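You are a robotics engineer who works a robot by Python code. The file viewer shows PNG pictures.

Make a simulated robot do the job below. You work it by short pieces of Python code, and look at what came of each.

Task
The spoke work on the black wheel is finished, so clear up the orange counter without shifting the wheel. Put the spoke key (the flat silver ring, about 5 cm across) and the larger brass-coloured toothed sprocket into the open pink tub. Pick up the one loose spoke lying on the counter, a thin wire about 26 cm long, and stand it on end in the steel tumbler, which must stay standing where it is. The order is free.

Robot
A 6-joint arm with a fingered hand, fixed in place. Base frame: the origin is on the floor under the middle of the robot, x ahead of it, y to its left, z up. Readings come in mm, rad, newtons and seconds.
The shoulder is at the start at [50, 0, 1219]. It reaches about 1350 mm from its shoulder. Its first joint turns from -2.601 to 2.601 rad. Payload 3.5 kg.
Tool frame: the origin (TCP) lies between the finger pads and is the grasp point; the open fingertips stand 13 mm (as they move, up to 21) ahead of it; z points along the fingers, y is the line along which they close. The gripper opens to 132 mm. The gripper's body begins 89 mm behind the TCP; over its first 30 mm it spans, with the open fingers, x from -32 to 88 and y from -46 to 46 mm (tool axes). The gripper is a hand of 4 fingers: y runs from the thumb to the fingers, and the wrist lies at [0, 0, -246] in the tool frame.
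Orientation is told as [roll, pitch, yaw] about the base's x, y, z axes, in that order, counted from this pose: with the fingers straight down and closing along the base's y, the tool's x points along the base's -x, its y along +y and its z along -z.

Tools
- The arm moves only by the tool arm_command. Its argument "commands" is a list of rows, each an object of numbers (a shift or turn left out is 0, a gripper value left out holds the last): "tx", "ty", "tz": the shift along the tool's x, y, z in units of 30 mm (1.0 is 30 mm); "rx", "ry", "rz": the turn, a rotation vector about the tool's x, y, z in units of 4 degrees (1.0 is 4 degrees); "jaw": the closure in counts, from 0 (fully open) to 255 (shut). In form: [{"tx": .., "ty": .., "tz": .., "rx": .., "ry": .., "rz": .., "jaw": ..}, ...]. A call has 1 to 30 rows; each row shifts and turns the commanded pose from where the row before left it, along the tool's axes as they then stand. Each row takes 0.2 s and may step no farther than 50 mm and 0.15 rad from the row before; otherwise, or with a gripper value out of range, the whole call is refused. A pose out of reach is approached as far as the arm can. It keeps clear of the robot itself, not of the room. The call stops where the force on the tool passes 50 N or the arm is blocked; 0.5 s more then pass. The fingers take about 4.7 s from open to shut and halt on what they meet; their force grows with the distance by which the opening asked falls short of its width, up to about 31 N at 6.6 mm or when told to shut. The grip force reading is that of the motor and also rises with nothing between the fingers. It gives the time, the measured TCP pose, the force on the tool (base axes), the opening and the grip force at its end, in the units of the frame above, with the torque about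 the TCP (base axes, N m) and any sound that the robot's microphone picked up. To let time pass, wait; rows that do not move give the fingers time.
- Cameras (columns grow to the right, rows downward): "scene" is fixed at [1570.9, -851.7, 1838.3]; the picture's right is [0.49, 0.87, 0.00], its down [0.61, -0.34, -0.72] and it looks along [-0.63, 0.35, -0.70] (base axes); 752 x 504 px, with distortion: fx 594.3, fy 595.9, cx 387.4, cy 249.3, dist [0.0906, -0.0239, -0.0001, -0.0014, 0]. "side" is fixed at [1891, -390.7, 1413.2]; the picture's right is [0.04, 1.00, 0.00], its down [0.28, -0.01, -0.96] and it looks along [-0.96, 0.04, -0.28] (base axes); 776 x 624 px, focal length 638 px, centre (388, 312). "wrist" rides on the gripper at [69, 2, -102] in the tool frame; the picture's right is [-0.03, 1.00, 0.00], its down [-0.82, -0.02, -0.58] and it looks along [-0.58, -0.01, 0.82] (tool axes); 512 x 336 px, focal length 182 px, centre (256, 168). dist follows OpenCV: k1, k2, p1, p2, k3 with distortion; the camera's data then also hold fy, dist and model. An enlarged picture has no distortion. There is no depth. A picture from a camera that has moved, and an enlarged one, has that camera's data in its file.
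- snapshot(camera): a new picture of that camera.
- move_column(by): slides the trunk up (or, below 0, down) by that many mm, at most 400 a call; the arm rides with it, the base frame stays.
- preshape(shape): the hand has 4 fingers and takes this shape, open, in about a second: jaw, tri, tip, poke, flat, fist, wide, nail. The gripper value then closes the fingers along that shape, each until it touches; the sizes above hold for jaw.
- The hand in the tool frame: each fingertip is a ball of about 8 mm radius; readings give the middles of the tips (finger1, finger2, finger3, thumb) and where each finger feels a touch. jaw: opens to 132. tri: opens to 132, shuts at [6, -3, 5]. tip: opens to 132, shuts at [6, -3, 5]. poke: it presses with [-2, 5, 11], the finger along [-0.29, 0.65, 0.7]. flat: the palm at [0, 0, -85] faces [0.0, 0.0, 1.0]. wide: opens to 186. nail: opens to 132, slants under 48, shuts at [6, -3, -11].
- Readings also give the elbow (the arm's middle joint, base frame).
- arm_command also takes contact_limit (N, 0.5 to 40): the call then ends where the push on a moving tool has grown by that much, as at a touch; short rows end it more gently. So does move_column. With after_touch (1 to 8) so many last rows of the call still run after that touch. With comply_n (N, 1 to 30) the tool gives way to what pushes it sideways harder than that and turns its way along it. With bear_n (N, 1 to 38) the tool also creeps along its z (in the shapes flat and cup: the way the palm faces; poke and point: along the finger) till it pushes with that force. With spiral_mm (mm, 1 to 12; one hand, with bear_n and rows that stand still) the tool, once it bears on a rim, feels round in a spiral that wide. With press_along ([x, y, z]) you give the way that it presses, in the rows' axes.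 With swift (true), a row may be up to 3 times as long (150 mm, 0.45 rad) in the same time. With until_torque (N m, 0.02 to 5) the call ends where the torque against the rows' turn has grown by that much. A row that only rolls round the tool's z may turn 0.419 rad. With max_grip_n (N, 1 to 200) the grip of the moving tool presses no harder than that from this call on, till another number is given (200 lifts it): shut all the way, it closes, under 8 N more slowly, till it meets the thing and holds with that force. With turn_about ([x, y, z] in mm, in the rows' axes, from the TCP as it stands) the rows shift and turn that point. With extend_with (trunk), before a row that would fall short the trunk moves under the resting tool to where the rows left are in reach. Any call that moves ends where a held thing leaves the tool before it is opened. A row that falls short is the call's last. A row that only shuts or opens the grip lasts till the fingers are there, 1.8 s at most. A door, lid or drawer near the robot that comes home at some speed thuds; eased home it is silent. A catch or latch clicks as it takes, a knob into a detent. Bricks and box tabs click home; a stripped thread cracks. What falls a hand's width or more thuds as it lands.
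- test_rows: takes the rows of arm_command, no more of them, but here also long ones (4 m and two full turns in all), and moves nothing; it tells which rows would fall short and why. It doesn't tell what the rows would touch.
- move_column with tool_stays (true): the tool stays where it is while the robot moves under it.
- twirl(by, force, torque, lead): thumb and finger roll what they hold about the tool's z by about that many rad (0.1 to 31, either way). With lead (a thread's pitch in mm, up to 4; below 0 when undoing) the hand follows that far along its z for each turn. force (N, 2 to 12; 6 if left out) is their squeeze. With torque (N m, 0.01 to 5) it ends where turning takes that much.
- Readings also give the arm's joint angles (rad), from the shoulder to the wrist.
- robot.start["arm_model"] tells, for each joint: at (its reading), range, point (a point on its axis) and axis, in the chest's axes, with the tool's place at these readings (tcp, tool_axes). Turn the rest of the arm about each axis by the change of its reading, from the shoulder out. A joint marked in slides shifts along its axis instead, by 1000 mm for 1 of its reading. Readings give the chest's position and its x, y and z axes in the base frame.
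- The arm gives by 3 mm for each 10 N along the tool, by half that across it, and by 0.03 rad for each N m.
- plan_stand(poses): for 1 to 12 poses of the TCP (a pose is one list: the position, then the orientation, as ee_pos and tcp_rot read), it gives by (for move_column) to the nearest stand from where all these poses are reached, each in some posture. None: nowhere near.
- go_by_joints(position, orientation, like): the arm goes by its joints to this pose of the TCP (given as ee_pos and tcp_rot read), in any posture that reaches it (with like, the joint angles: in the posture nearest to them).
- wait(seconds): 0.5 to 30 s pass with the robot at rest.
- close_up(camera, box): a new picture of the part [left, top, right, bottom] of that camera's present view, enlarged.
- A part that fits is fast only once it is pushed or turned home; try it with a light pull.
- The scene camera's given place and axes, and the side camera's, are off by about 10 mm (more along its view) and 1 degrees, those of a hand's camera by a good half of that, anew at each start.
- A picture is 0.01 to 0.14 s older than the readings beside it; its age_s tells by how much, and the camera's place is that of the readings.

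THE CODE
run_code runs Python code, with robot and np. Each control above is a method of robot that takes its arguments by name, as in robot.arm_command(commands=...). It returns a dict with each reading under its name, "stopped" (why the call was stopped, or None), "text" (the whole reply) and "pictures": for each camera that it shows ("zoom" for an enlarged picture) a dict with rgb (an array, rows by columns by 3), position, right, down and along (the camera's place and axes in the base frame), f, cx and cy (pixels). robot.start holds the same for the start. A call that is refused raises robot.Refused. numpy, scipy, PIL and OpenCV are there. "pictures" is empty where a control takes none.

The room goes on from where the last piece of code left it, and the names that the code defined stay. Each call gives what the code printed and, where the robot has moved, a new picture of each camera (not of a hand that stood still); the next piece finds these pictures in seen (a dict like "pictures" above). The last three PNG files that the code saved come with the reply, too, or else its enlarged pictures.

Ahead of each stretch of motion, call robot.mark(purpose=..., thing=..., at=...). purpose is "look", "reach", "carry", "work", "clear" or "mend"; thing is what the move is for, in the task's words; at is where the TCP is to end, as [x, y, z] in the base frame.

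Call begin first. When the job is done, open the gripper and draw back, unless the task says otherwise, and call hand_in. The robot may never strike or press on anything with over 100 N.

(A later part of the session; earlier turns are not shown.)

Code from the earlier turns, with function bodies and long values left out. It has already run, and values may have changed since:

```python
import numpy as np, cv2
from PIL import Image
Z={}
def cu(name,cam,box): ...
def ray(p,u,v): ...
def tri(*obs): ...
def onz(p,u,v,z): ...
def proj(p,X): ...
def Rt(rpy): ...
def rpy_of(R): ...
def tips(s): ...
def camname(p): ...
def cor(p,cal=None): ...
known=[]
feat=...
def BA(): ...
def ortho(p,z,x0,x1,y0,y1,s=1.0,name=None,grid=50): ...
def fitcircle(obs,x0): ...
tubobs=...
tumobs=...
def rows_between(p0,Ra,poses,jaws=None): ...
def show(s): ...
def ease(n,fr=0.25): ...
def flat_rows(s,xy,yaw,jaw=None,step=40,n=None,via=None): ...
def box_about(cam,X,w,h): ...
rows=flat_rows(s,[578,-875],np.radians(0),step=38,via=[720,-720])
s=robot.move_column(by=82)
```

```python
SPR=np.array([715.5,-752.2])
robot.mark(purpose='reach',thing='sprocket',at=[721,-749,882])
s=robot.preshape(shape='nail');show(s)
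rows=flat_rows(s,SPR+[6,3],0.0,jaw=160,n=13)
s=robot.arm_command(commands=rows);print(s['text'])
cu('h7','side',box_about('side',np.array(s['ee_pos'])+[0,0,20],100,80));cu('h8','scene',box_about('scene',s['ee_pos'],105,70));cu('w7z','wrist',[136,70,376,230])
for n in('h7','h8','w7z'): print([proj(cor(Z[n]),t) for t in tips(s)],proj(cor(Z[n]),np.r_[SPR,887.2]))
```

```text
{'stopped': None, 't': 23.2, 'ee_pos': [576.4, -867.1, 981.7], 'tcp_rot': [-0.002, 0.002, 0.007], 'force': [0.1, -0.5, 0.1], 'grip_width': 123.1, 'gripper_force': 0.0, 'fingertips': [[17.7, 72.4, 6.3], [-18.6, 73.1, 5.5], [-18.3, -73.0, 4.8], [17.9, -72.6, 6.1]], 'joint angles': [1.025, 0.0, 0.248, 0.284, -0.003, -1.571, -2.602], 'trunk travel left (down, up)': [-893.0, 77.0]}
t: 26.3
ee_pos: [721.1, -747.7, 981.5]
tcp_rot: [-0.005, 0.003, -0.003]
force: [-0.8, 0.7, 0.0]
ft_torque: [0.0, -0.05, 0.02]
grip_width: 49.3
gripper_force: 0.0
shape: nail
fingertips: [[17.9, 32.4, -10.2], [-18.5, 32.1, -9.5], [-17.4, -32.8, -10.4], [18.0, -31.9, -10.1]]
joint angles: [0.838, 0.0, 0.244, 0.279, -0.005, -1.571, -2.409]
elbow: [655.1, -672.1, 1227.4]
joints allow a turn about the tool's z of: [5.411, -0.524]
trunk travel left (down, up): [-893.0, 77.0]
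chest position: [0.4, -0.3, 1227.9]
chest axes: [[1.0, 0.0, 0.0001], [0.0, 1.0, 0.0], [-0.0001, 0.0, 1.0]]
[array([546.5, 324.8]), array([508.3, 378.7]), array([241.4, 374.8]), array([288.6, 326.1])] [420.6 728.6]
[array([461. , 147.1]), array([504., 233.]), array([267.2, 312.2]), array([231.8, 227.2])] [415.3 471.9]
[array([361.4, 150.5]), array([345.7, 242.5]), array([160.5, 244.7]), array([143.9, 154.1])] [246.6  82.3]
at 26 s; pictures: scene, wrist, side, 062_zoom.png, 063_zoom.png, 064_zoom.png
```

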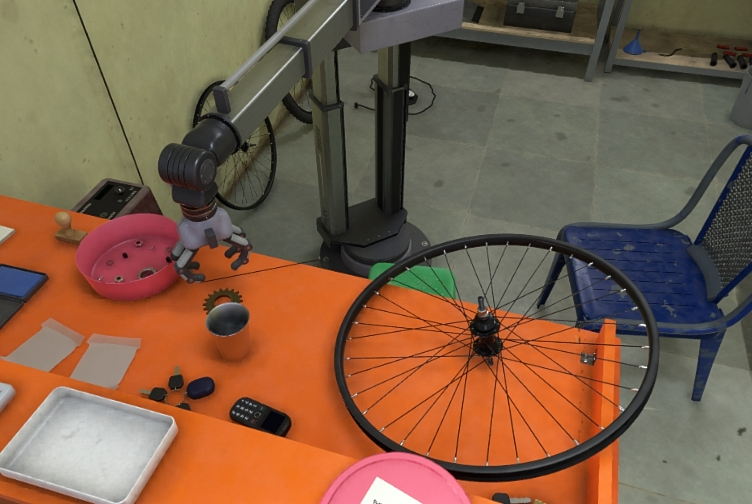

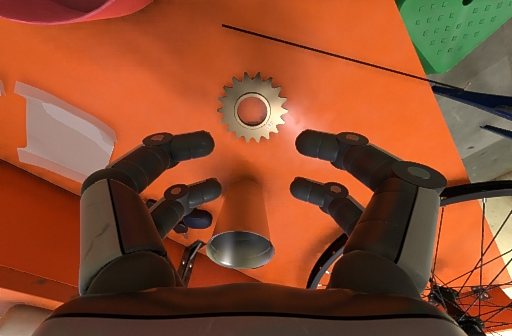

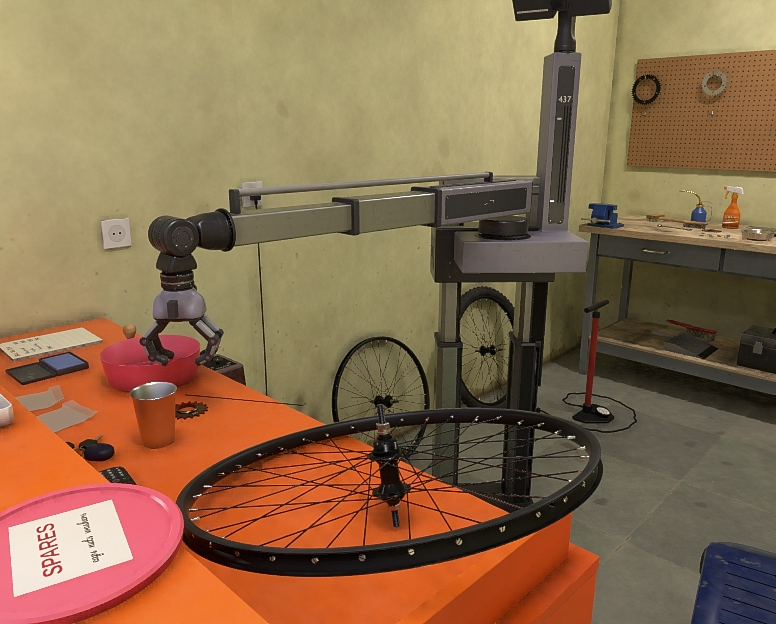

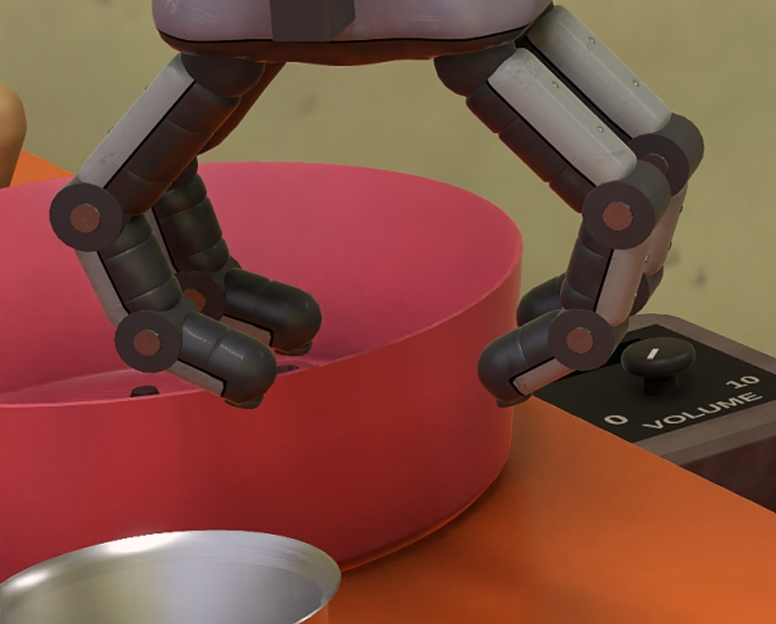

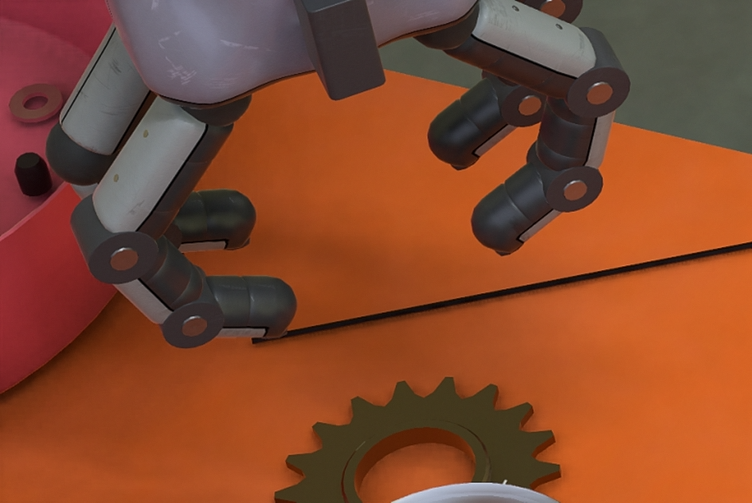

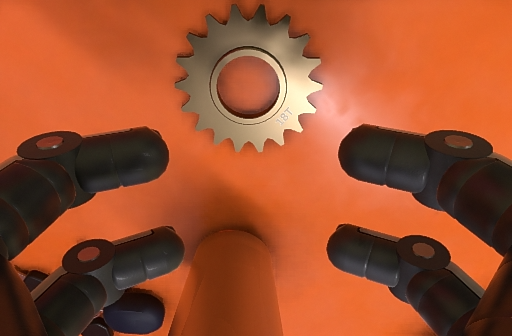

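```python
s3=s;T3=tips(s)
Z['w7']=seen['wrist']
for t,u in zip(T3[1:],[(508,374),(246,374),(291,321)]): known.append((Z['h7'],u,t))
for t,u in zip(T3,[(456,139),(500,224),(268,306),(229,217)]): known.append((Z['h8'],u,t))
feat['spr']=([(Z['h'],342,284),(Z['w7z'],248.5,84.5)],7.2)
cu('w7a','wrist',[200,0,290,60]);cu('w7b','wrist',[400,55,490,115])
P=BA()
SPR=P['spr'][:2]
robot.mark(purpose='reach',thing='sprocket',at=[float(SPR[0]),float(SPR[1]),882])
s=robot.arm_command(commands=flat_rows(s,SPR,0.0,jaw=182,n=2));show(s)
s=robot.move_column(by=893-s['ee_pos'][2]);show(s)
cu('w8z','wrist',[166,100,346,220]);print(proj(cor(Z['w8z']),P['spr']))
```

```text
cost 27.589279766684374 max 2.325536592839466 zc 880.0124728718046 0.5055057374363696
{'scene': [-3.61, 5.86, -10.61, -0.74, 0.81, -0.24], 'side': [-0.49, -7.69, 1.74, 0.31, -0.37, -0.15], 'wrist': [-0.45, 3.97, -8.95, -0.43, -0.13, -0.28]}
stip [ 640.1 -777.4  881. ] [1.4 0.7 0.7]
selb [ 699.8 -524.4  881. ] [1.3 0.6 0.7]
ring [ 862.6 -661.5  889.4] [0.6 0.4 0.7]
spr [ 717.3 -751.9  887.1] [0.9 0.6 0.6]
tum [ 846.8 -768.   978.9] [1.5 0.6 1.2]
knob [ 376.5 -979.8  942.5] [3.8 1.4 1.9]
axt [1073.1 -376.5 1049.4] [1.5 1.  1.3]
axb [1112.1 -355.6  881.8] [1.3 1.  1.4]
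corner [1183.8  -92.8  880.1] [0.9 1.  0.6]
t1 [  602.3 -1054.4   891.3] [2.5 1.3 1.6]
t2 [ 679.7 -991.3  890.3] [2.1 1.1 1.5]
t3 [ 737.8 -916.6  891.3] [1.8 0.9 1.4]
t4 [  682.  -1006.2   892.9] [2.1 1.1 1.5]
bill [  296.1 -1082.8   889.6] [4.7 1.9 2.4]
{'stopped': None, 't': 27.2, 'ee_pos': [716.3, -751.7, 980.6], 'tcp_rot': [-0.005, 0.003, -0.003], 'force': [0.4, 0.7, 1.3], 'grip_width': 37.4, 'gripper_force': 0.0, 'fingertips': [[18.0, 25.1, -10.9], [-18.1, 24.7, -11.5], [-18.0, -25.2, -10.6], [18.4, -24.9, -11.2]], 'joint angles': [0.845, 0.0, 0.244, 0.281, -0.005, -1.571, -2.414], 'trunk travel left (down, up)': [-893.0, 77.0]}
{'stopped': None, 't': 28.7, 'ee_pos': [717.4, -751.0, 894.1], 'tcp_rot': [-0.005, 0.003, -0.003], 'force': [-0.4, -0.4, -0.7], 'grip_width': 36.7, 'gripper_force': 0.1, 'fingertips': [[17.2, 28.0, -11.1], [-18.2, 27.1, -11.3], [-18.0, -27.1, -11.5], [18.7, -26.6, -11.1]], 'joint angles': [0.843, 0.0, 0.244, 0.281, -0.005, -1.571, -2.414], 'trunk travel left (down, up)': [-806.0, 164.0]}
[258.3 147.6]
at 29 s; pictures: scene, wrist, side, 066_zoom.png, 067_zoom.png, 070_zoom.png
```

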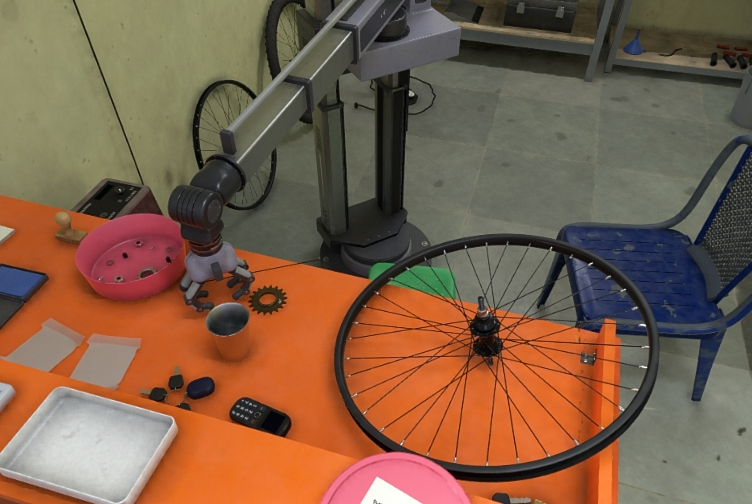

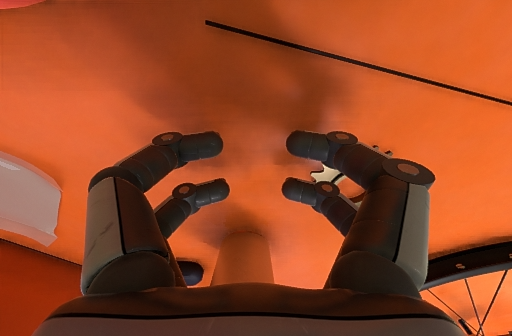

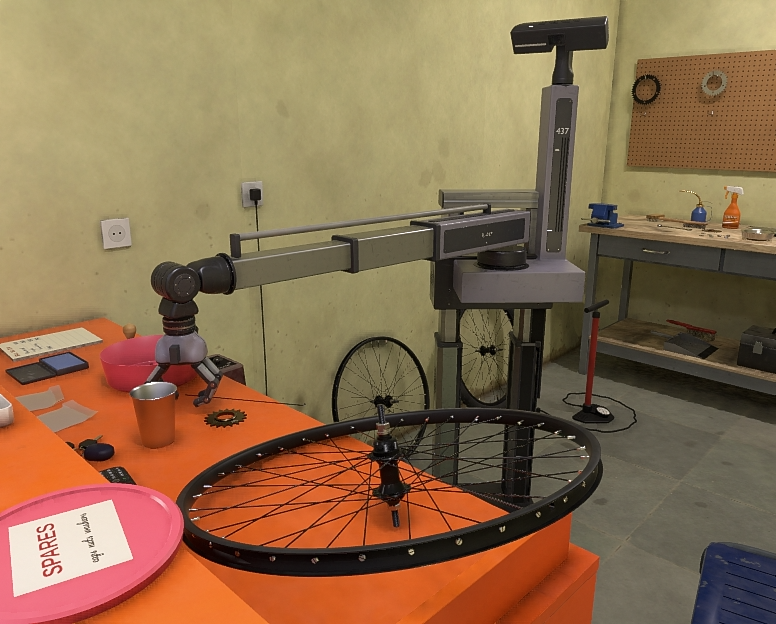

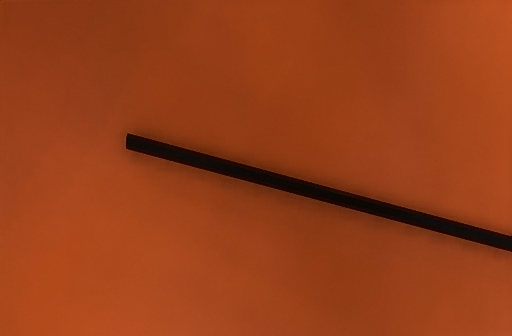

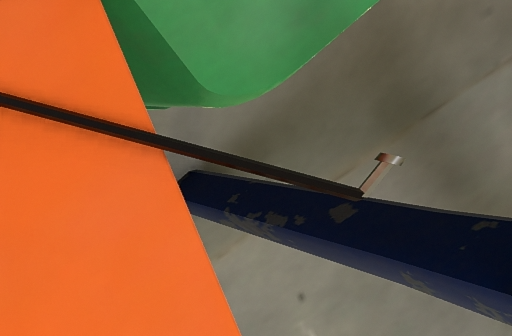

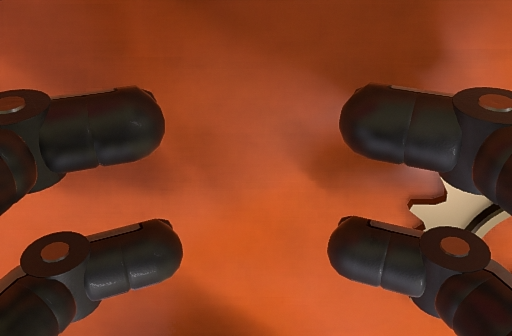

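```python
print(s['text'])
Z['w8']=seen['wrist']
cu('sp2','scene',[238,280,298,320]);cu('sp3','side',[195,395,255,440]);cu('a2','scene',[170,230,350,370])
o1=ortho(Z['sp2'],883,700,800,-720,-620,6,None,10);o2=ortho(Z['sp3'],883,700,800,-720,-620,6,None,10)
Image.fromarray(np.hstack([o1,o2])).save('o6.png');Image.fromarray(Z['a2']['rgb']).save('a2.png');Image.fromarray(Z['sp3']['rgb']).save('a3.png')
```

```text
t: 28.7
ee_pos: [717.4, -751.0, 894.1]
tcp_rot: [-0.005, 0.003, -0.003]
force: [-0.4, -0.4, -0.7]
ft_torque: [0.01, -0.01, 0.02]
grip_width: 36.7
gripper_force: 0.1
shape: nail
fingertips: [[17.2, 28.0, -11.1], [-18.2, 27.1, -11.3], [-18.0, -27.1, -11.5], [18.7, -26.6, -11.1]]
joint angles: [0.843, 0.0, 0.244, 0.281, -0.005, -1.571, -2.414]
elbow: [651.2, -679.0, 1142.9]
trunk travel left (down, up): [-806.0, 164.0]
chest position: [-0.8, -0.3, 1141.1]
chest axes: [[1.0, 0.0, 0.0001], [0.0, 1.0, -0.0001], [-0.0001, 0.0001, 1.0]]
at 29 s; pictures: o6.png, a2.png, a3.png
```

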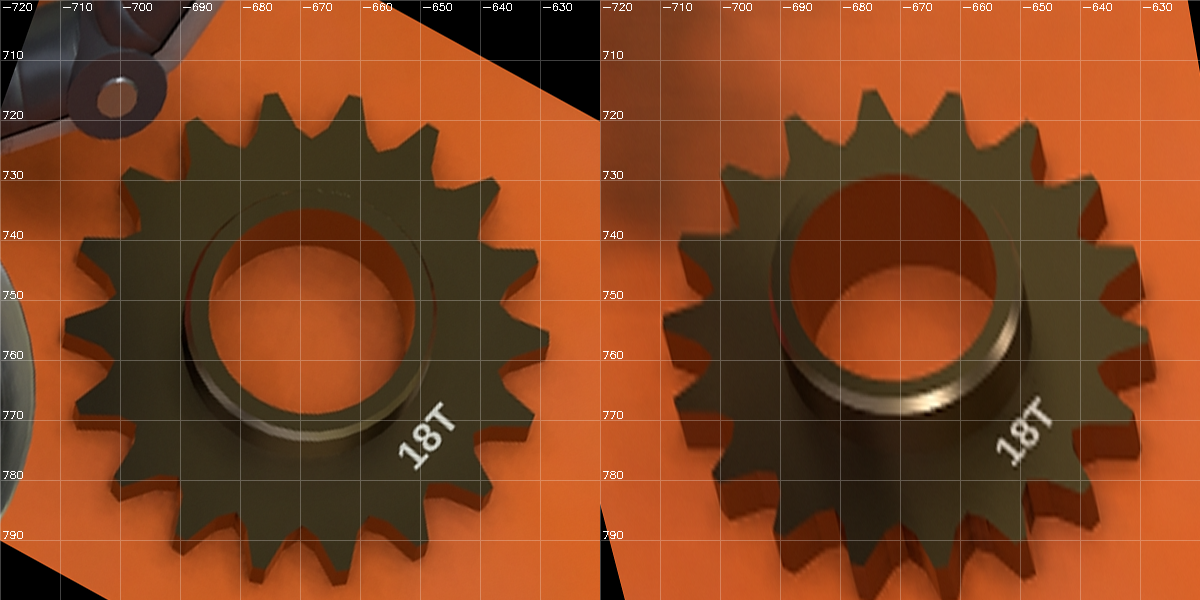

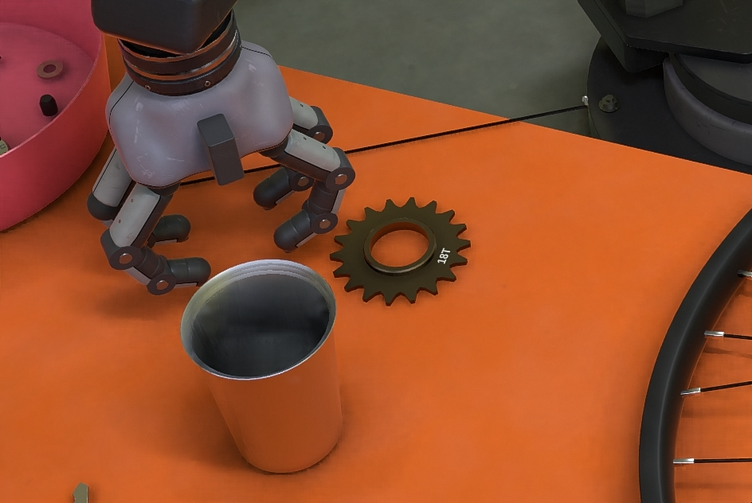

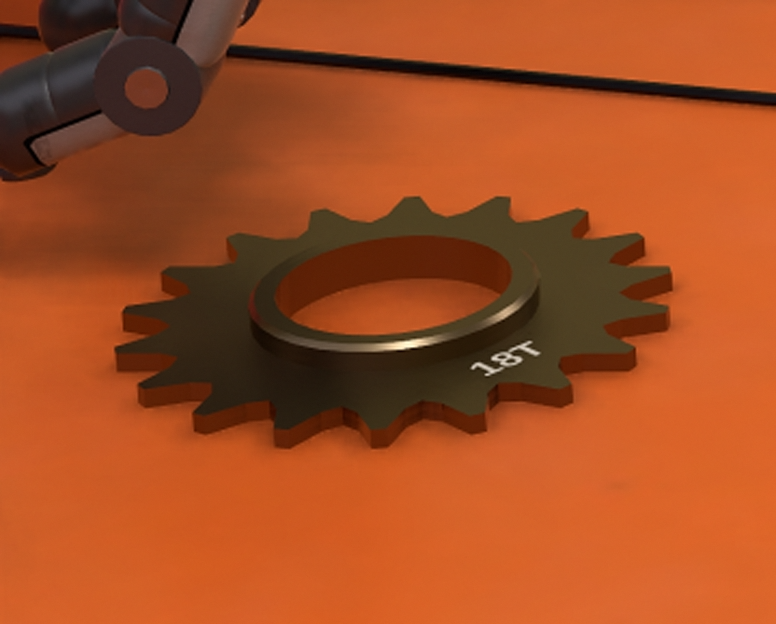

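```python
SPR=np.array([755.3,-669.1])
robot.mark(purpose='reach',thing='sprocket',at=[755.3,-669.1,882])
s=robot.arm_command(commands=flat_rows(s,SPR,0.0,step=25));show(s)
cu('w9z','wrist',[166,100,346,220]);print(proj(cor(Z['w9z']),np.r_[SPR,887.2]))
cu('h9','side',box_about('side',np.array(s['ee_pos'])+[0,0,10],80,64))
```

```text
{'stopped': None, 't': 30.0, 'ee_pos': [754.6, -669.5, 894.9], 'tcp_rot': [-0.004, 0.003, 0.005], 'force': [-0.1, 0.9, -0.1], 'grip_width': 36.7, 'gripper_force': 0.0, 'fingertips': [[17.2, 28.0, -11.1], [-18.2, 27.1, -11.3], [-18.0, -27.1, -11.5], [18.7, -26.6, -11.1]], 'joint angles': [0.759, 0.0, 0.229, 0.264, -0.005, -1.571, -2.337], 'trunk travel left (down, up)': [-806.0, 164.0]}
[259.1 148. ]
at 30 s; pictures: scene, wrist, side, 076_zoom.png, 077_zoom.png
```

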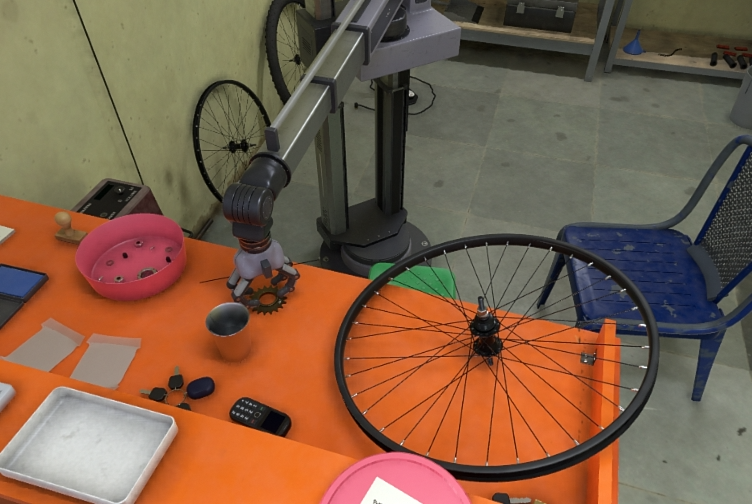

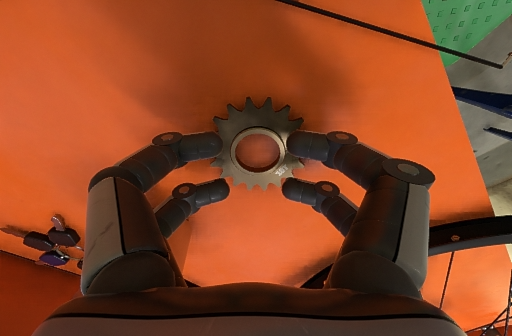

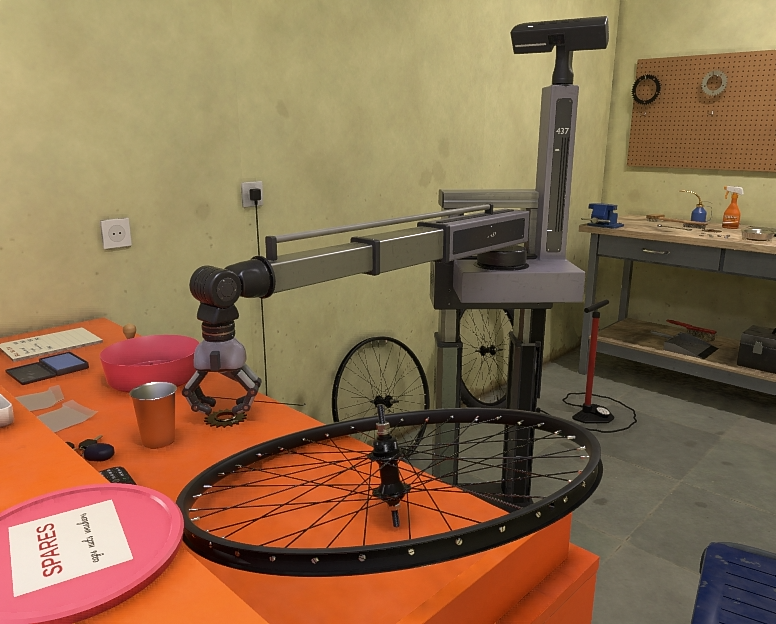

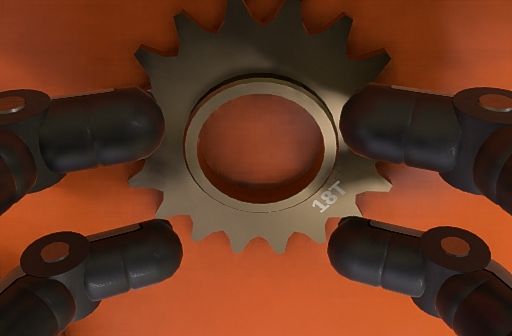

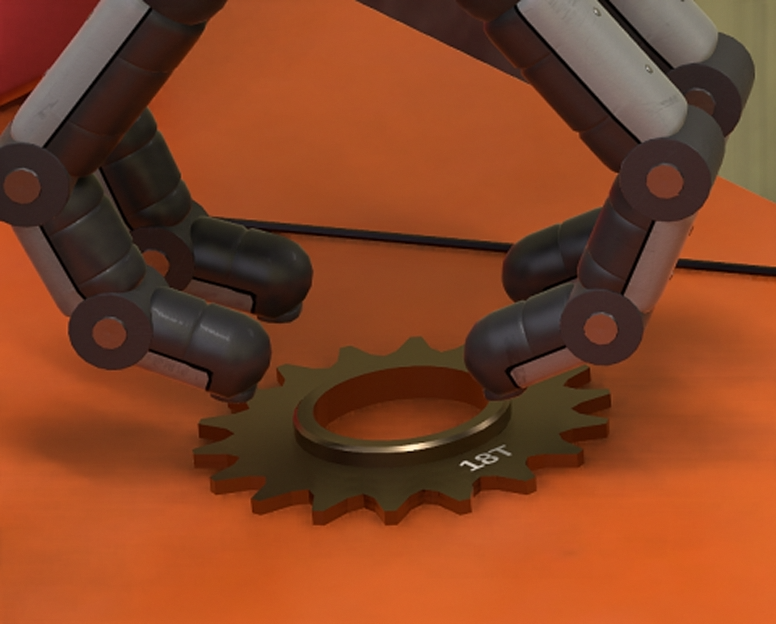

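```python
Z['w9']=seen['wrist']
cu('w9b','wrist',[422,20,512,80])
s=robot.move_column(by=-14,contact_limit=2);print(s['text'])
cu('h9','side',box_about('side',np.array(s['ee_pos'])+[0,0,10],70,56))
```

```text
t: 31.4
ee_pos: [754.9, -671.6, 879.2]
tcp_rot: [-0.004, 0.003, 0.005]
force: [0.9, -0.6, -0.1]
ft_torque: [-0.01, 0.03, -0.01]
grip_width: 36.7
gripper_force: 0.1
shape: nail
fingertips: [[17.2, 28.0, -11.1], [-18.2, 27.1, -11.3], [-18.0, -27.1, -11.5], [18.7, -26.6, -11.1]]
joint angles: [0.759, 0.0, 0.229, 0.264, -0.005, -1.571, -2.337]
elbow: [680.7, -597.3, 1126.6]
trunk travel left (down, up): [-792.0, 178.0]
chest position: [0.6, 0.7, 1126.5]
chest axes: [[1.0, 0.0, 0.0], [0.0, 1.0, 0.0], [0.0, 0.0, 1.0]]
at 31 s; pictures: scene, wrist, side, 079_zoom.png, 081_zoom.png
```

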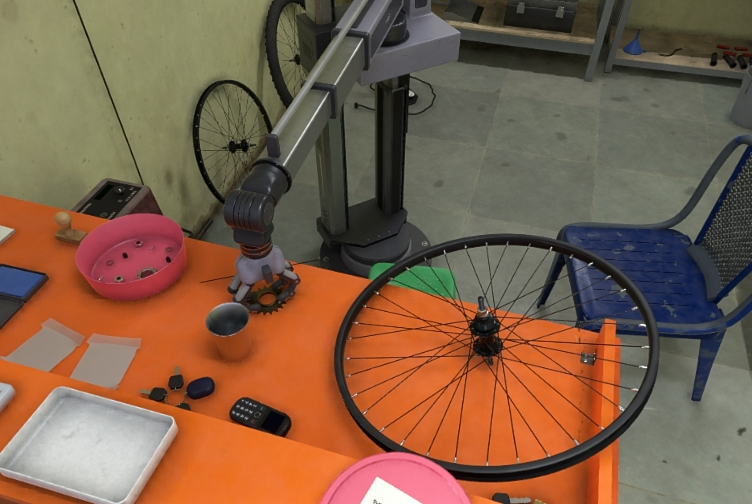

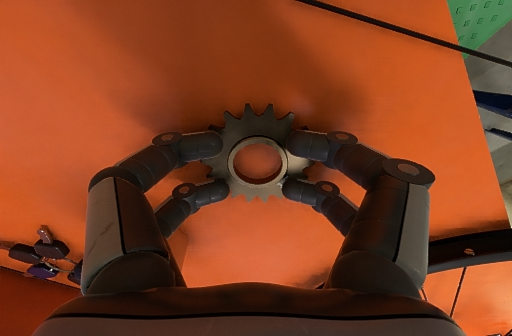

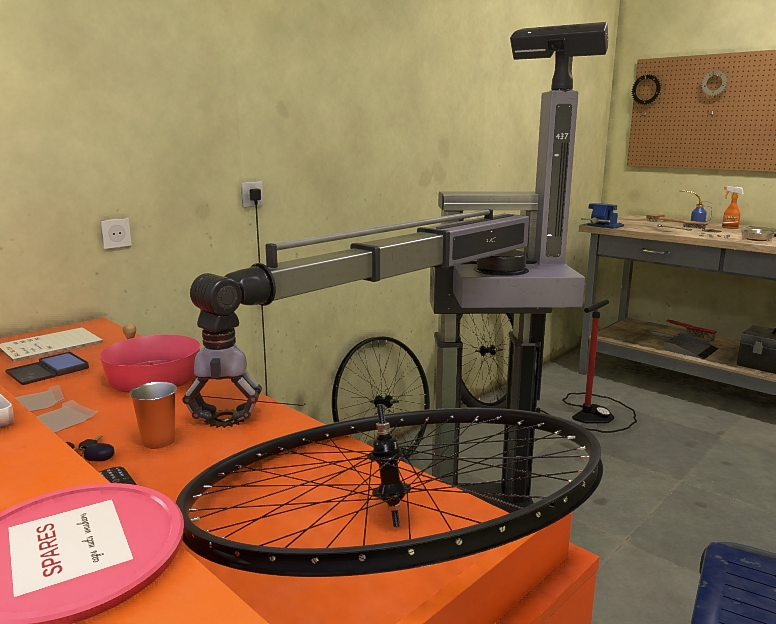

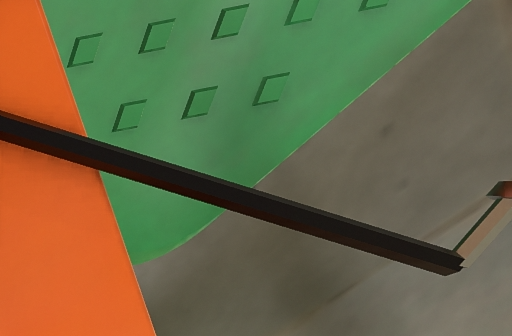

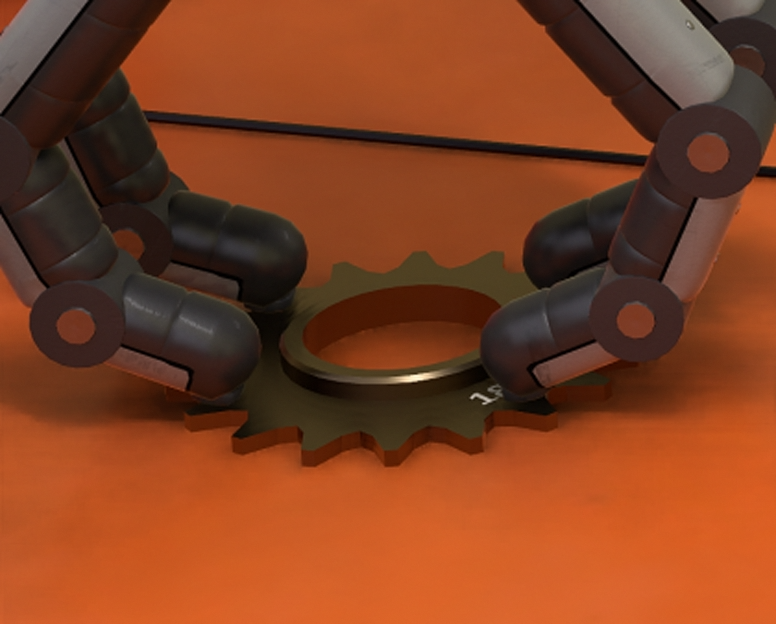

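```python
s=robot.move_column(by=-2,contact_limit=2);print(s['text'])
```

```text
t: 32.3
ee_pos: [754.6, -670.5, 879.7]
tcp_rot: [-0.003, 0.003, 0.005]
force: [0.8, -0.3, 1.4]
ft_torque: [0.04, -0.02, 0.03]
grip_width: 36.9
gripper_force: 0.0
shape: nail
fingertips: [[17.2, 28.0, -11.1], [-18.2, 27.1, -11.3], [-18.0, -27.1, -11.5], [18.7, -26.6, -11.1]]
touch: [-, [-18.9, 21.8, -2.4], -, -]
joint angles: [0.759, 0.0, 0.229, 0.264, -0.003, -1.571, -2.337]
elbow: [683.6, -602.1, 1124.4]
trunk travel left (down, up): [-791.0, 179.0]
chest position: [-0.4, 0.2, 1124.7]
chest axes: [[1.0, 0.0, 0.0001], [0.0, 1.0, -0.0001], [-0.0001, 0.0001, 1.0]]
stopped: the force on the tool changed by as much as was asked; the commanded pose is now the measured one
at 32 s; pictures: scene, wrist, side
```

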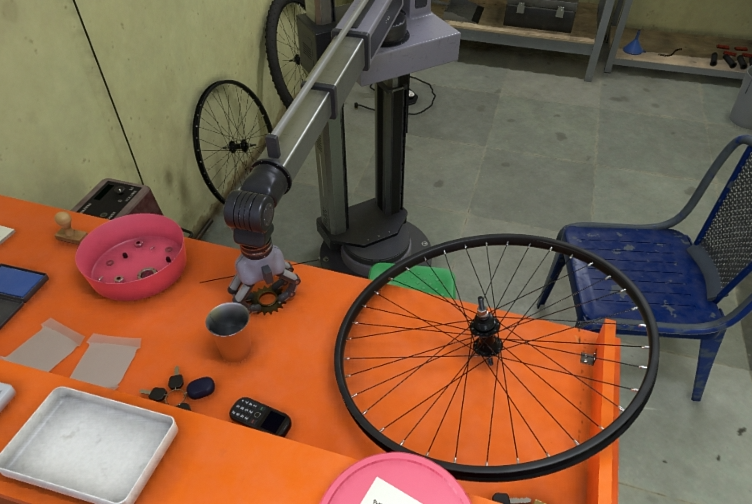

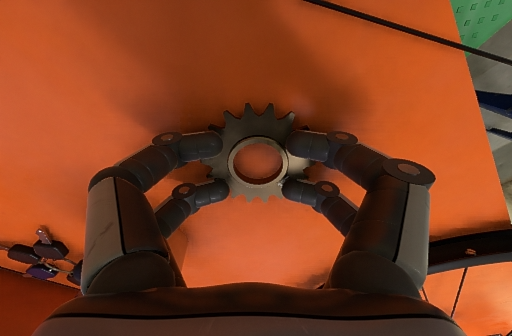

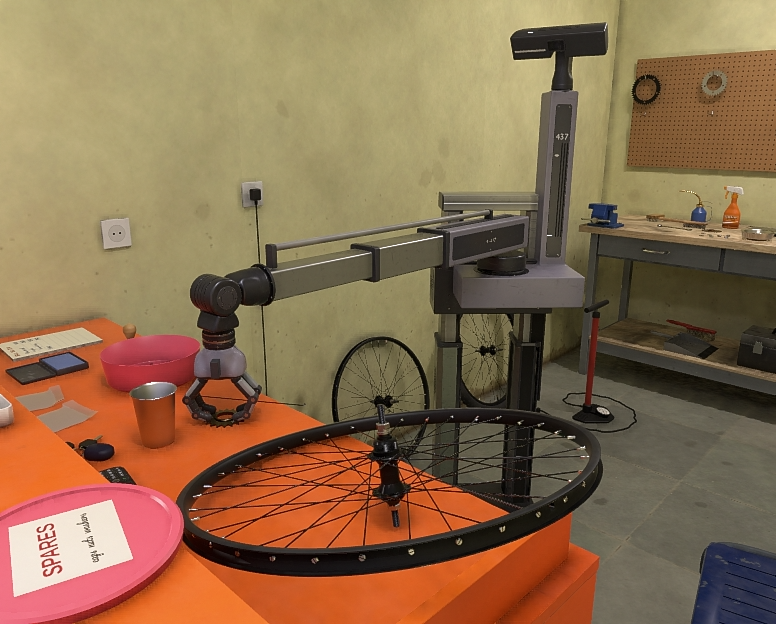

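```python
s=robot.arm_command(commands=[{'jaw':255},{'jaw':255}],max_grip_n=9);print(s['text'])
cu('h9','side',box_about('side',np.array(s['ee_pos'])+[0,0,10],70,56));cu('w10z','wrist',[166,100,346,220])
```

```text
t: 33.7
ee_pos: [754.6, -670.2, 879.6]
tcp_rot: [-0.004, 0.003, 0.005]
force: [-0.8, -0.2, 0.0]
mean force: [0.18, 0.06, 1.77]
ft_torque: [0.0, -0.02, 0.03]
grip_width: 24.6
gripper_force: 8.9
shape: nail
fingertips: [[18.4, 20.3, -11.0], [-17.5, 19.9, -11.6], [-18.7, -20.0, -10.4], [19.4, -20.9, -10.7]]
touch: [[12.9, 14.8, -3.9], [-13.1, 15.8, -3.8], [-13.7, -15.0, -3.9], [13.2, -16.2, -4.0]]
joint angles: [0.759, 0.0, 0.229, 0.264, -0.003, -1.571, -2.337]
elbow: [685.2, -599.5, 1124.1]
joints allow a turn about the tool's z of: [5.236, -0.524]
trunk travel left (down, up): [-791.0, 179.0]
chest position: [-0.4, 0.2, 1124.7]
chest axes: [[1.0, 0.0, 0.0001], [0.0, 1.0, -0.0001], [-0.0001, 0.0001, 1.0]]
at 34 s; pictures: scene, wrist, side, 086_zoom.png, 087_zoom.png
```

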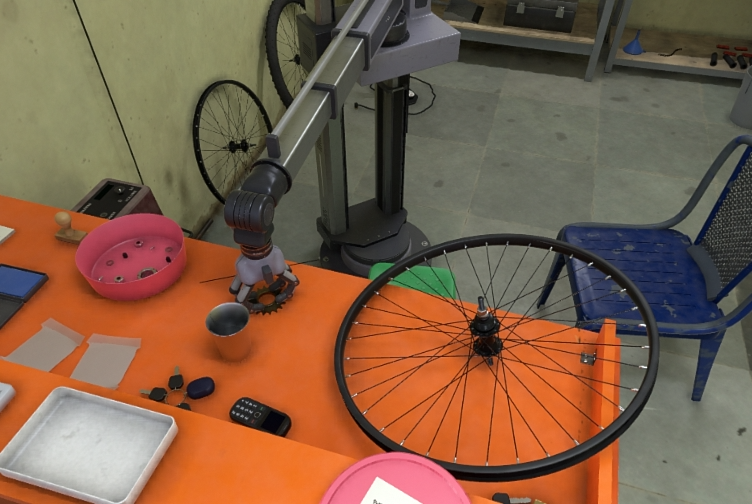

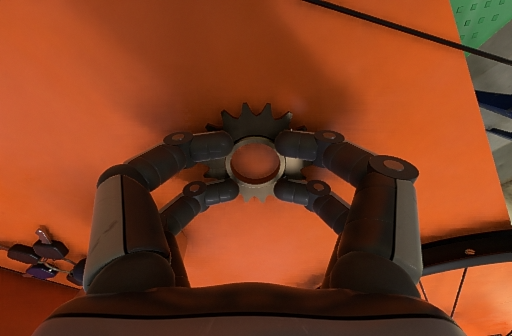

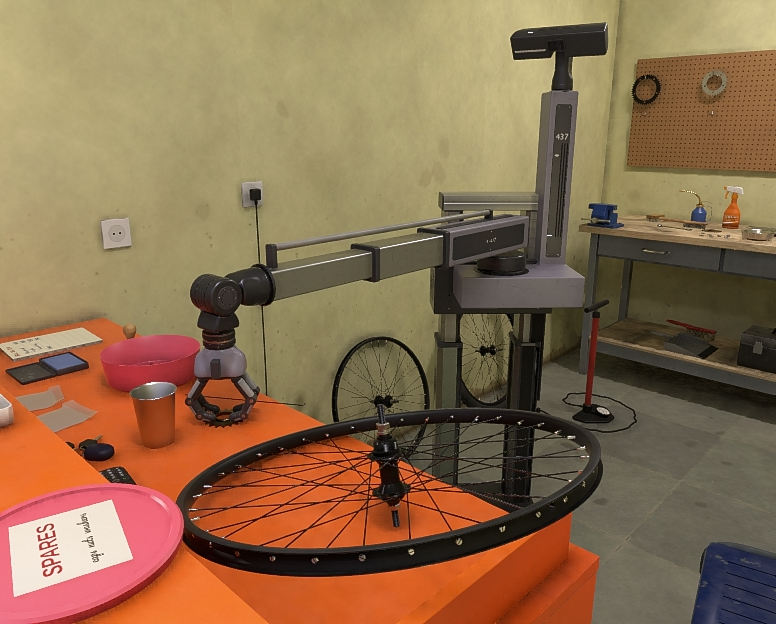

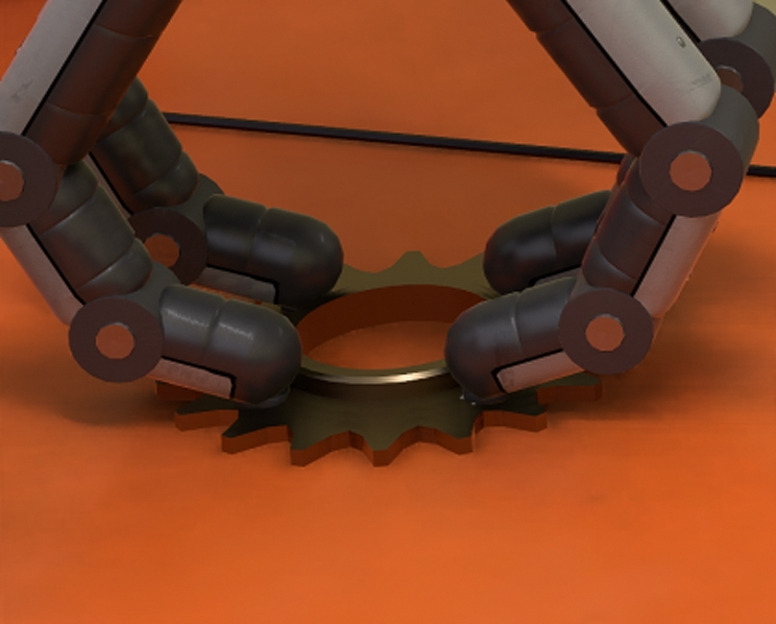

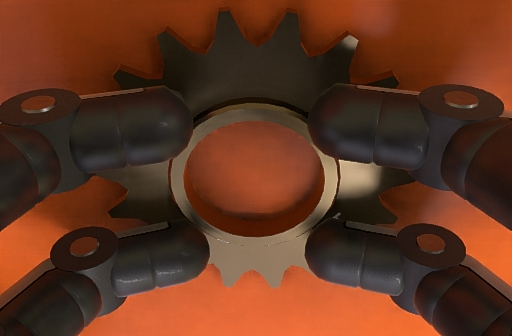

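```python
robot.mark(purpose='carry',thing='sprocket',at=[520,-865,888])
s=robot.move_column(by=16,contact_limit=10);print(s['text'])
cu('h9','side',box_about('side',np.array(s['ee_pos'])+[0,0,5],70,56));cu('w10z','wrist',[166,100,346,220])
```

```text
t: 35.3
ee_pos: [755.4, -671.3, 895.3]
tcp_rot: [-0.004, 0.003, 0.005]
force: [-0.2, -0.1, -0.8]
ft_torque: [-0.01, -0.02, 0.01]
grip_width: 24.6
gripper_force: 8.6
shape: nail
fingertips: [[18.4, 20.3, -11.0], [-17.5, 19.9, -11.6], [-18.7, -20.0, -10.4], [19.4, -20.9, -10.7]]
touch: [[13.9, 14.8, -3.0], [-13.5, 15.8, -3.7], [-14.4, -14.9, -2.7], [13.4, -16.6, -4.4]]
joint angles: [0.759, 0.0, 0.229, 0.264, -0.005, -1.571, -2.337]
elbow: [682.6, -601.4, 1140.5]
trunk travel left (down, up): [-807.0, 163.0]
chest position: [0.7, -1.0, 1142.8]
chest axes: [[1.0, 0.0, 0.0], [0.0, 1.0, 0.0], [0.0, 0.0, 1.0]]
at 35 s; pictures: scene, wrist, side, 090_zoom.png, 091_zoom.png
```

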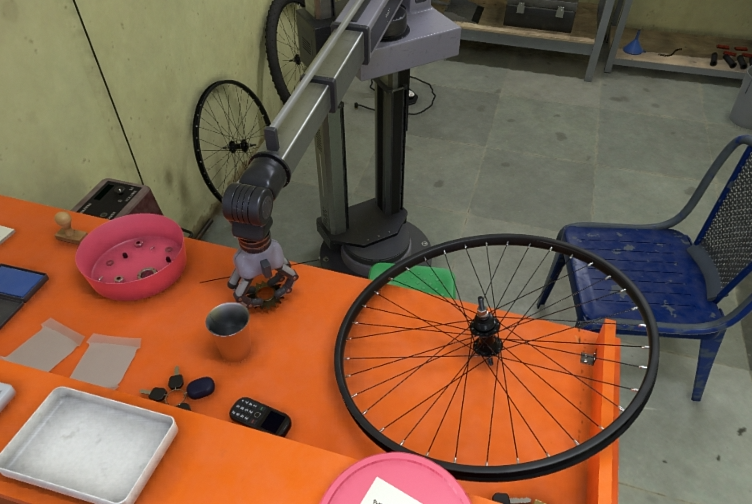

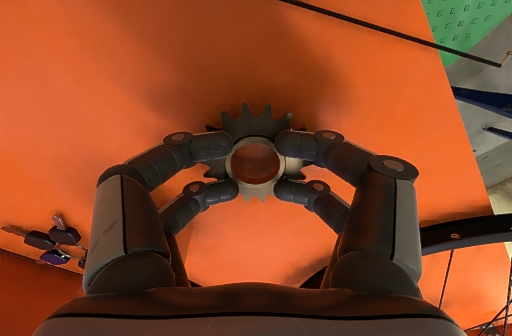

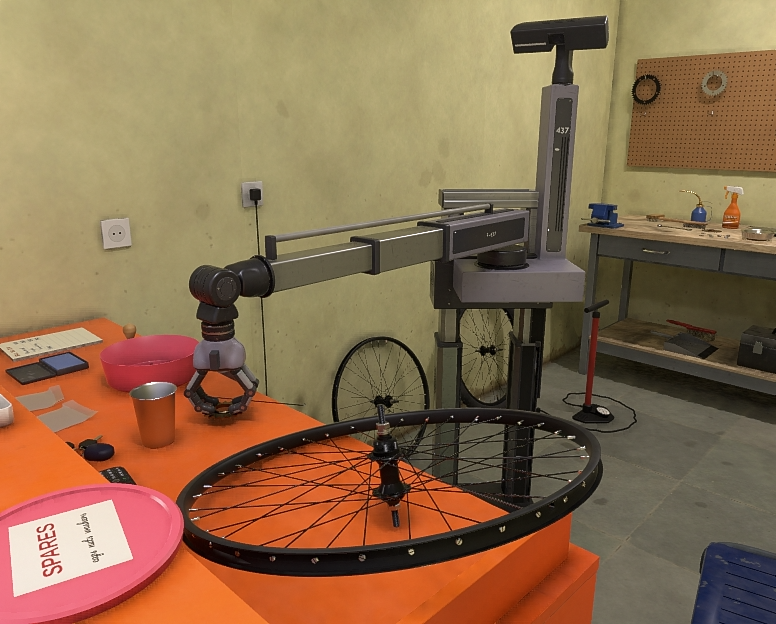

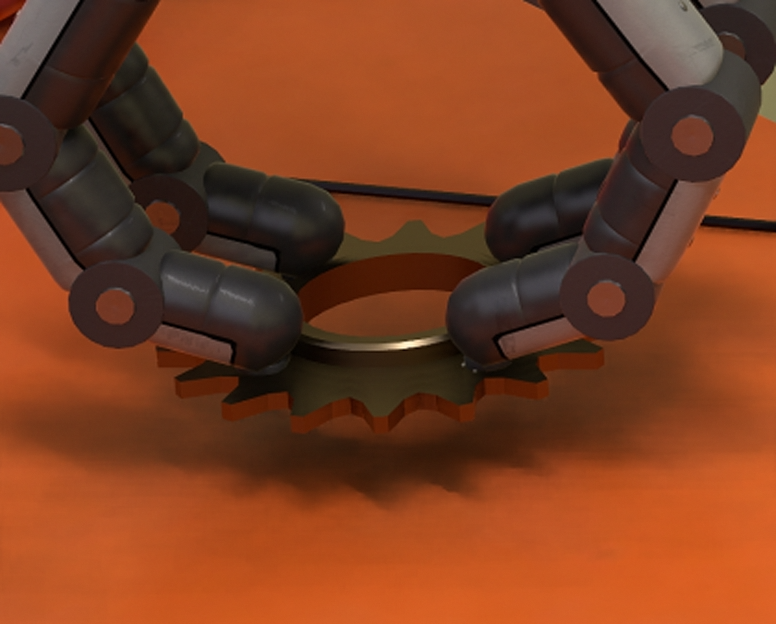

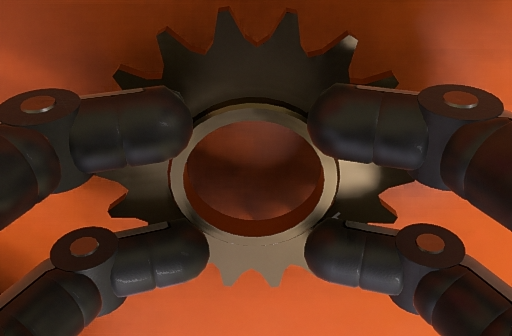

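```python
s=robot.move_column(by=72);print(s['text'])
feat['stip'][0].append((Z['w7a'],127,141.5));feat['selb'][0].append((Z['w7b'],361,193));feat['selb'][0].append((Z['w9b'],457,263))
P=BA()
TUB,_e=fitcircle(tubobs,[528,-875,946,105]);TUM,_e=fitcircle(tumobs,[845,-768,979,39]);print(TUB,TUM)
cu('c2','scene',[50,190,210,310])
o1=ortho(Z['c2'],883,420,640,-985,-765,3,None,20);o2=ortho(Z['w6z'],883,420,640,-985,-765,3,None,20)
for o in(o1,o2): cv2.circle(o,(int((-854+985)*3),int((517-420)*3)),int(40.5*3),(0,255,0),1)
Image.fromarray(np.hstack([o1,o2])).save('o6.png')
```

```text
t: 36.8
ee_pos: [754.5, -670.4, 967.4]
tcp_rot: [-0.004, 0.003, 0.005]
force: [0.4, 0.6, -1.8]
ft_torque: [-0.01, 0.01, 0.01]
grip_width: 24.6
gripper_force: 9.0
shape: nail
fingertips: [[18.4, 20.3, -11.0], [-17.5, 19.9, -11.6], [-18.7, -20.0, -10.4], [19.4, -20.9, -10.7]]
touch: [[14.6, 15.1, -3.5], [-13.8, 15.5, -3.7], [-13.9, -15.3, -3.6], [14.6, -16.1, -4.5]]
joint angles: [0.759, 0.0, 0.229, 0.264, -0.005, -1.571, -2.337]
elbow: [681.5, -602.0, 1212.1]
trunk travel left (down, up): [-879.0, 91.0]
chest position: [-0.1, -0.7, 1213.0]
chest axes: [[1.0, 0.0, -0.0001], [0.0, 1.0, 0.0001], [0.0001, -0.0001, 1.0]]
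cost 28.6319516606453 max 2.308040393445601 zc 880.2602518515969 0.45901714068213684
{'scene': [-4.35, 5.17, -10.32, -0.77, 0.84, -0.25], 'side': [-0.41, -7.84, 1.74, 0.31, -0.37, -0.15], 'wrist': [-0.4, 3.87, -7.88, -0.37, -0.16, -0.49]}
stip [ 640.9 -777.2  881.3] [0.8 0.6 0.6]
selb [ 700.6 -524.3  881.4] [0.8 0.6 0.6]
ring [ 862.5 -661.6  889.4] [0.6 0.4 0.7]
spr [ 717.3 -752.1  887.3] [0.8 0.6 0.6]
tum [ 846.9 -767.9  979. ] [1.5 0.6 1.2]
knob [ 377.6 -979.4  942.8] [3.4 1.3 1.9]
axt [1073.  -376.5 1049.4] [1.5 1.  1.3]
axb [1112.1 -355.6  881.8] [1.3 0.9 1.4]
corner [1183.9  -92.9  880.3] [0.9 1.  0.6]
t1 [  603.  -1054.1   891.7] [2.3 1.3 1.6]
t2 [ 680.2 -991.1  890.6] [2.  1.  1.4]
t3 [ 738.1 -916.4  891.5] [1.7 0.8 1.4]
t4 [  682.5 -1006.    893.2] [2.  1.1 1.4]
bill [  297.5 -1082.2   890.1] [4.3 1.8 2.3]
[ 535.9 -874.6  945.9  104.5] [ 846.4 -767.6  978.9   38.8]
at 37 s; pictures: scene, wrist, side, o6.png
```

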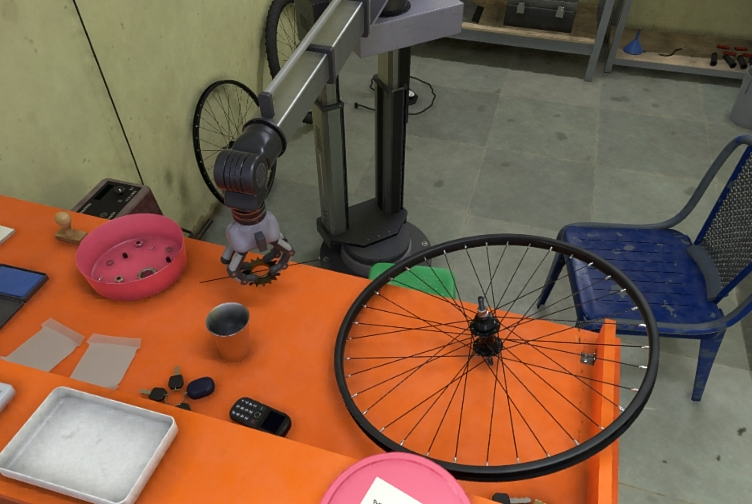

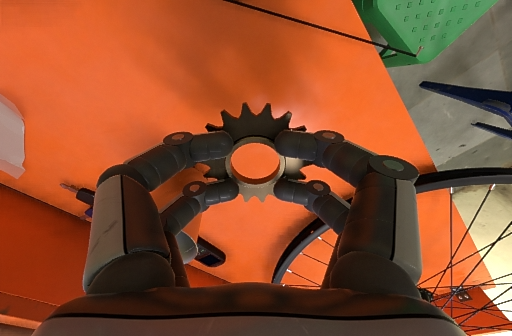

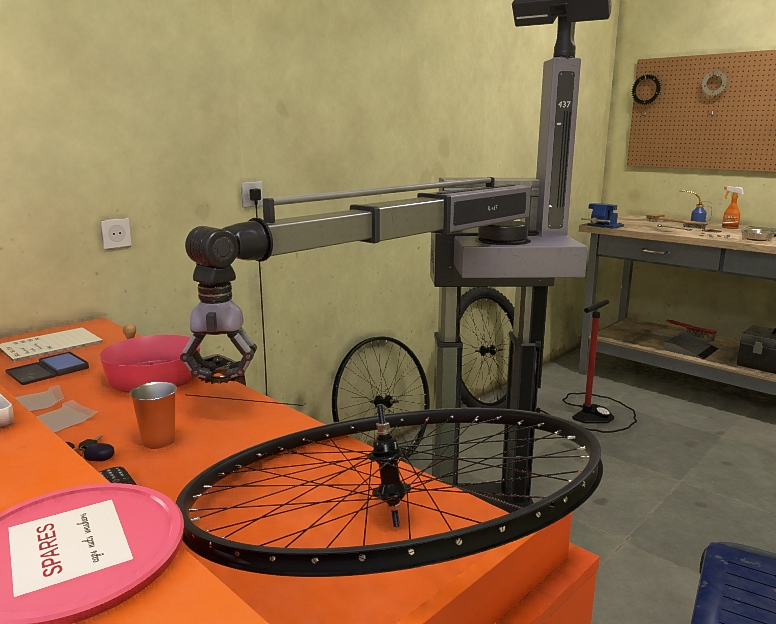

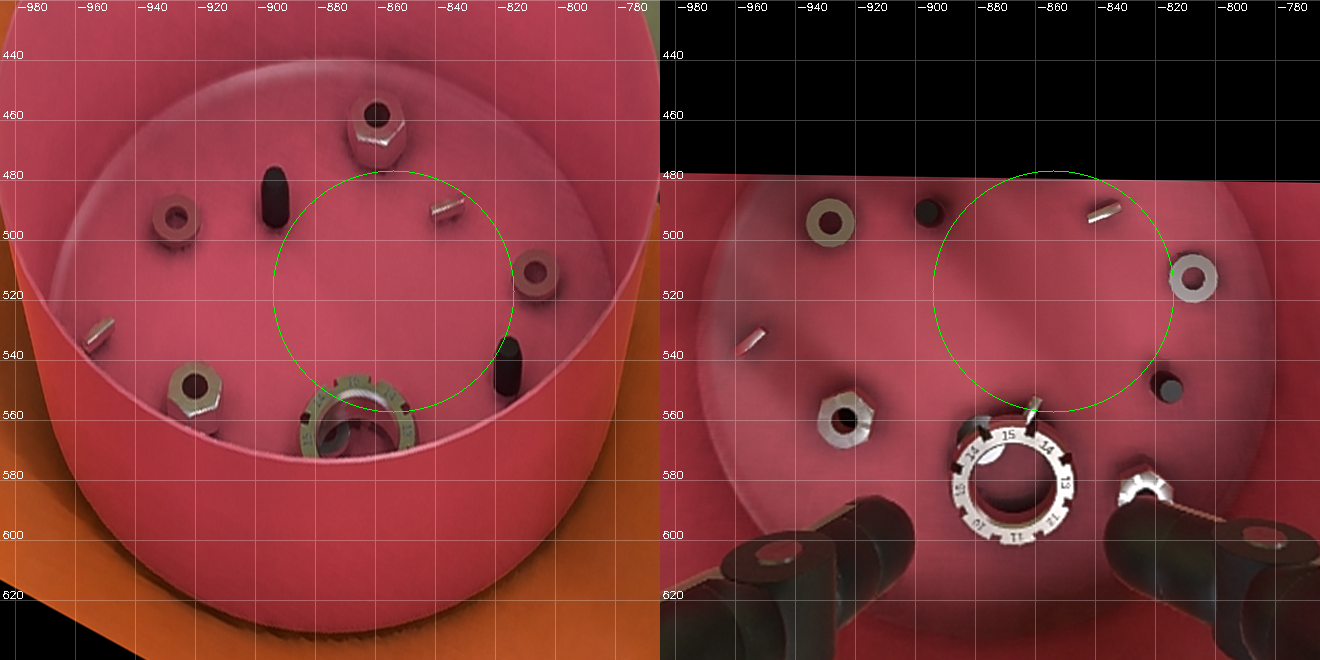

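```python
robot.mark(purpose='carry',thing='sprocket',at=[517,-854.5,886])
s=robot.arm_command(commands=flat_rows(s,[517,-854.5],np.radians(-46),step=30));print(s['text'])
cu('c3','scene',[50,170,230,310])
```

```text
t: 40.1
ee_pos: [518.3, -855.2, 967.2]
tcp_rot: [-0.003, -0.003, -0.799]
force: [-0.5, -0.5, -0.8]
ft_torque: [0.04, -0.02, 0.01]
grip_width: 24.5
gripper_force: 8.7
shape: nail
fingertips: [[18.4, 20.3, -11.0], [-17.5, 19.9, -11.6], [-18.7, -20.0, -10.4], [19.4, -20.9, -10.7]]
touch: [[13.0, 14.7, -4.0], [-13.5, 14.6, -4.5], [-14.2, -15.4, -3.1], [13.9, -16.4, -4.4]]
joint angles: [1.07, 0.0, 0.23, 0.264, -0.002, -1.567, -1.841]
elbow: [470.9, -767.8, 1213.6]
joints allow a turn about the tool's z of: [4.712, -1.047]
trunk travel left (down, up): [-879.0, 91.0]
chest position: [-0.2, -0.7, 1213.0]
chest axes: [[1.0, 0.0, 0.0], [0.0, 1.0, 0.0], [0.0, 0.0, 1.0]]
at 40 s; pictures: scene, wrist, side, 097_zoom.png
```

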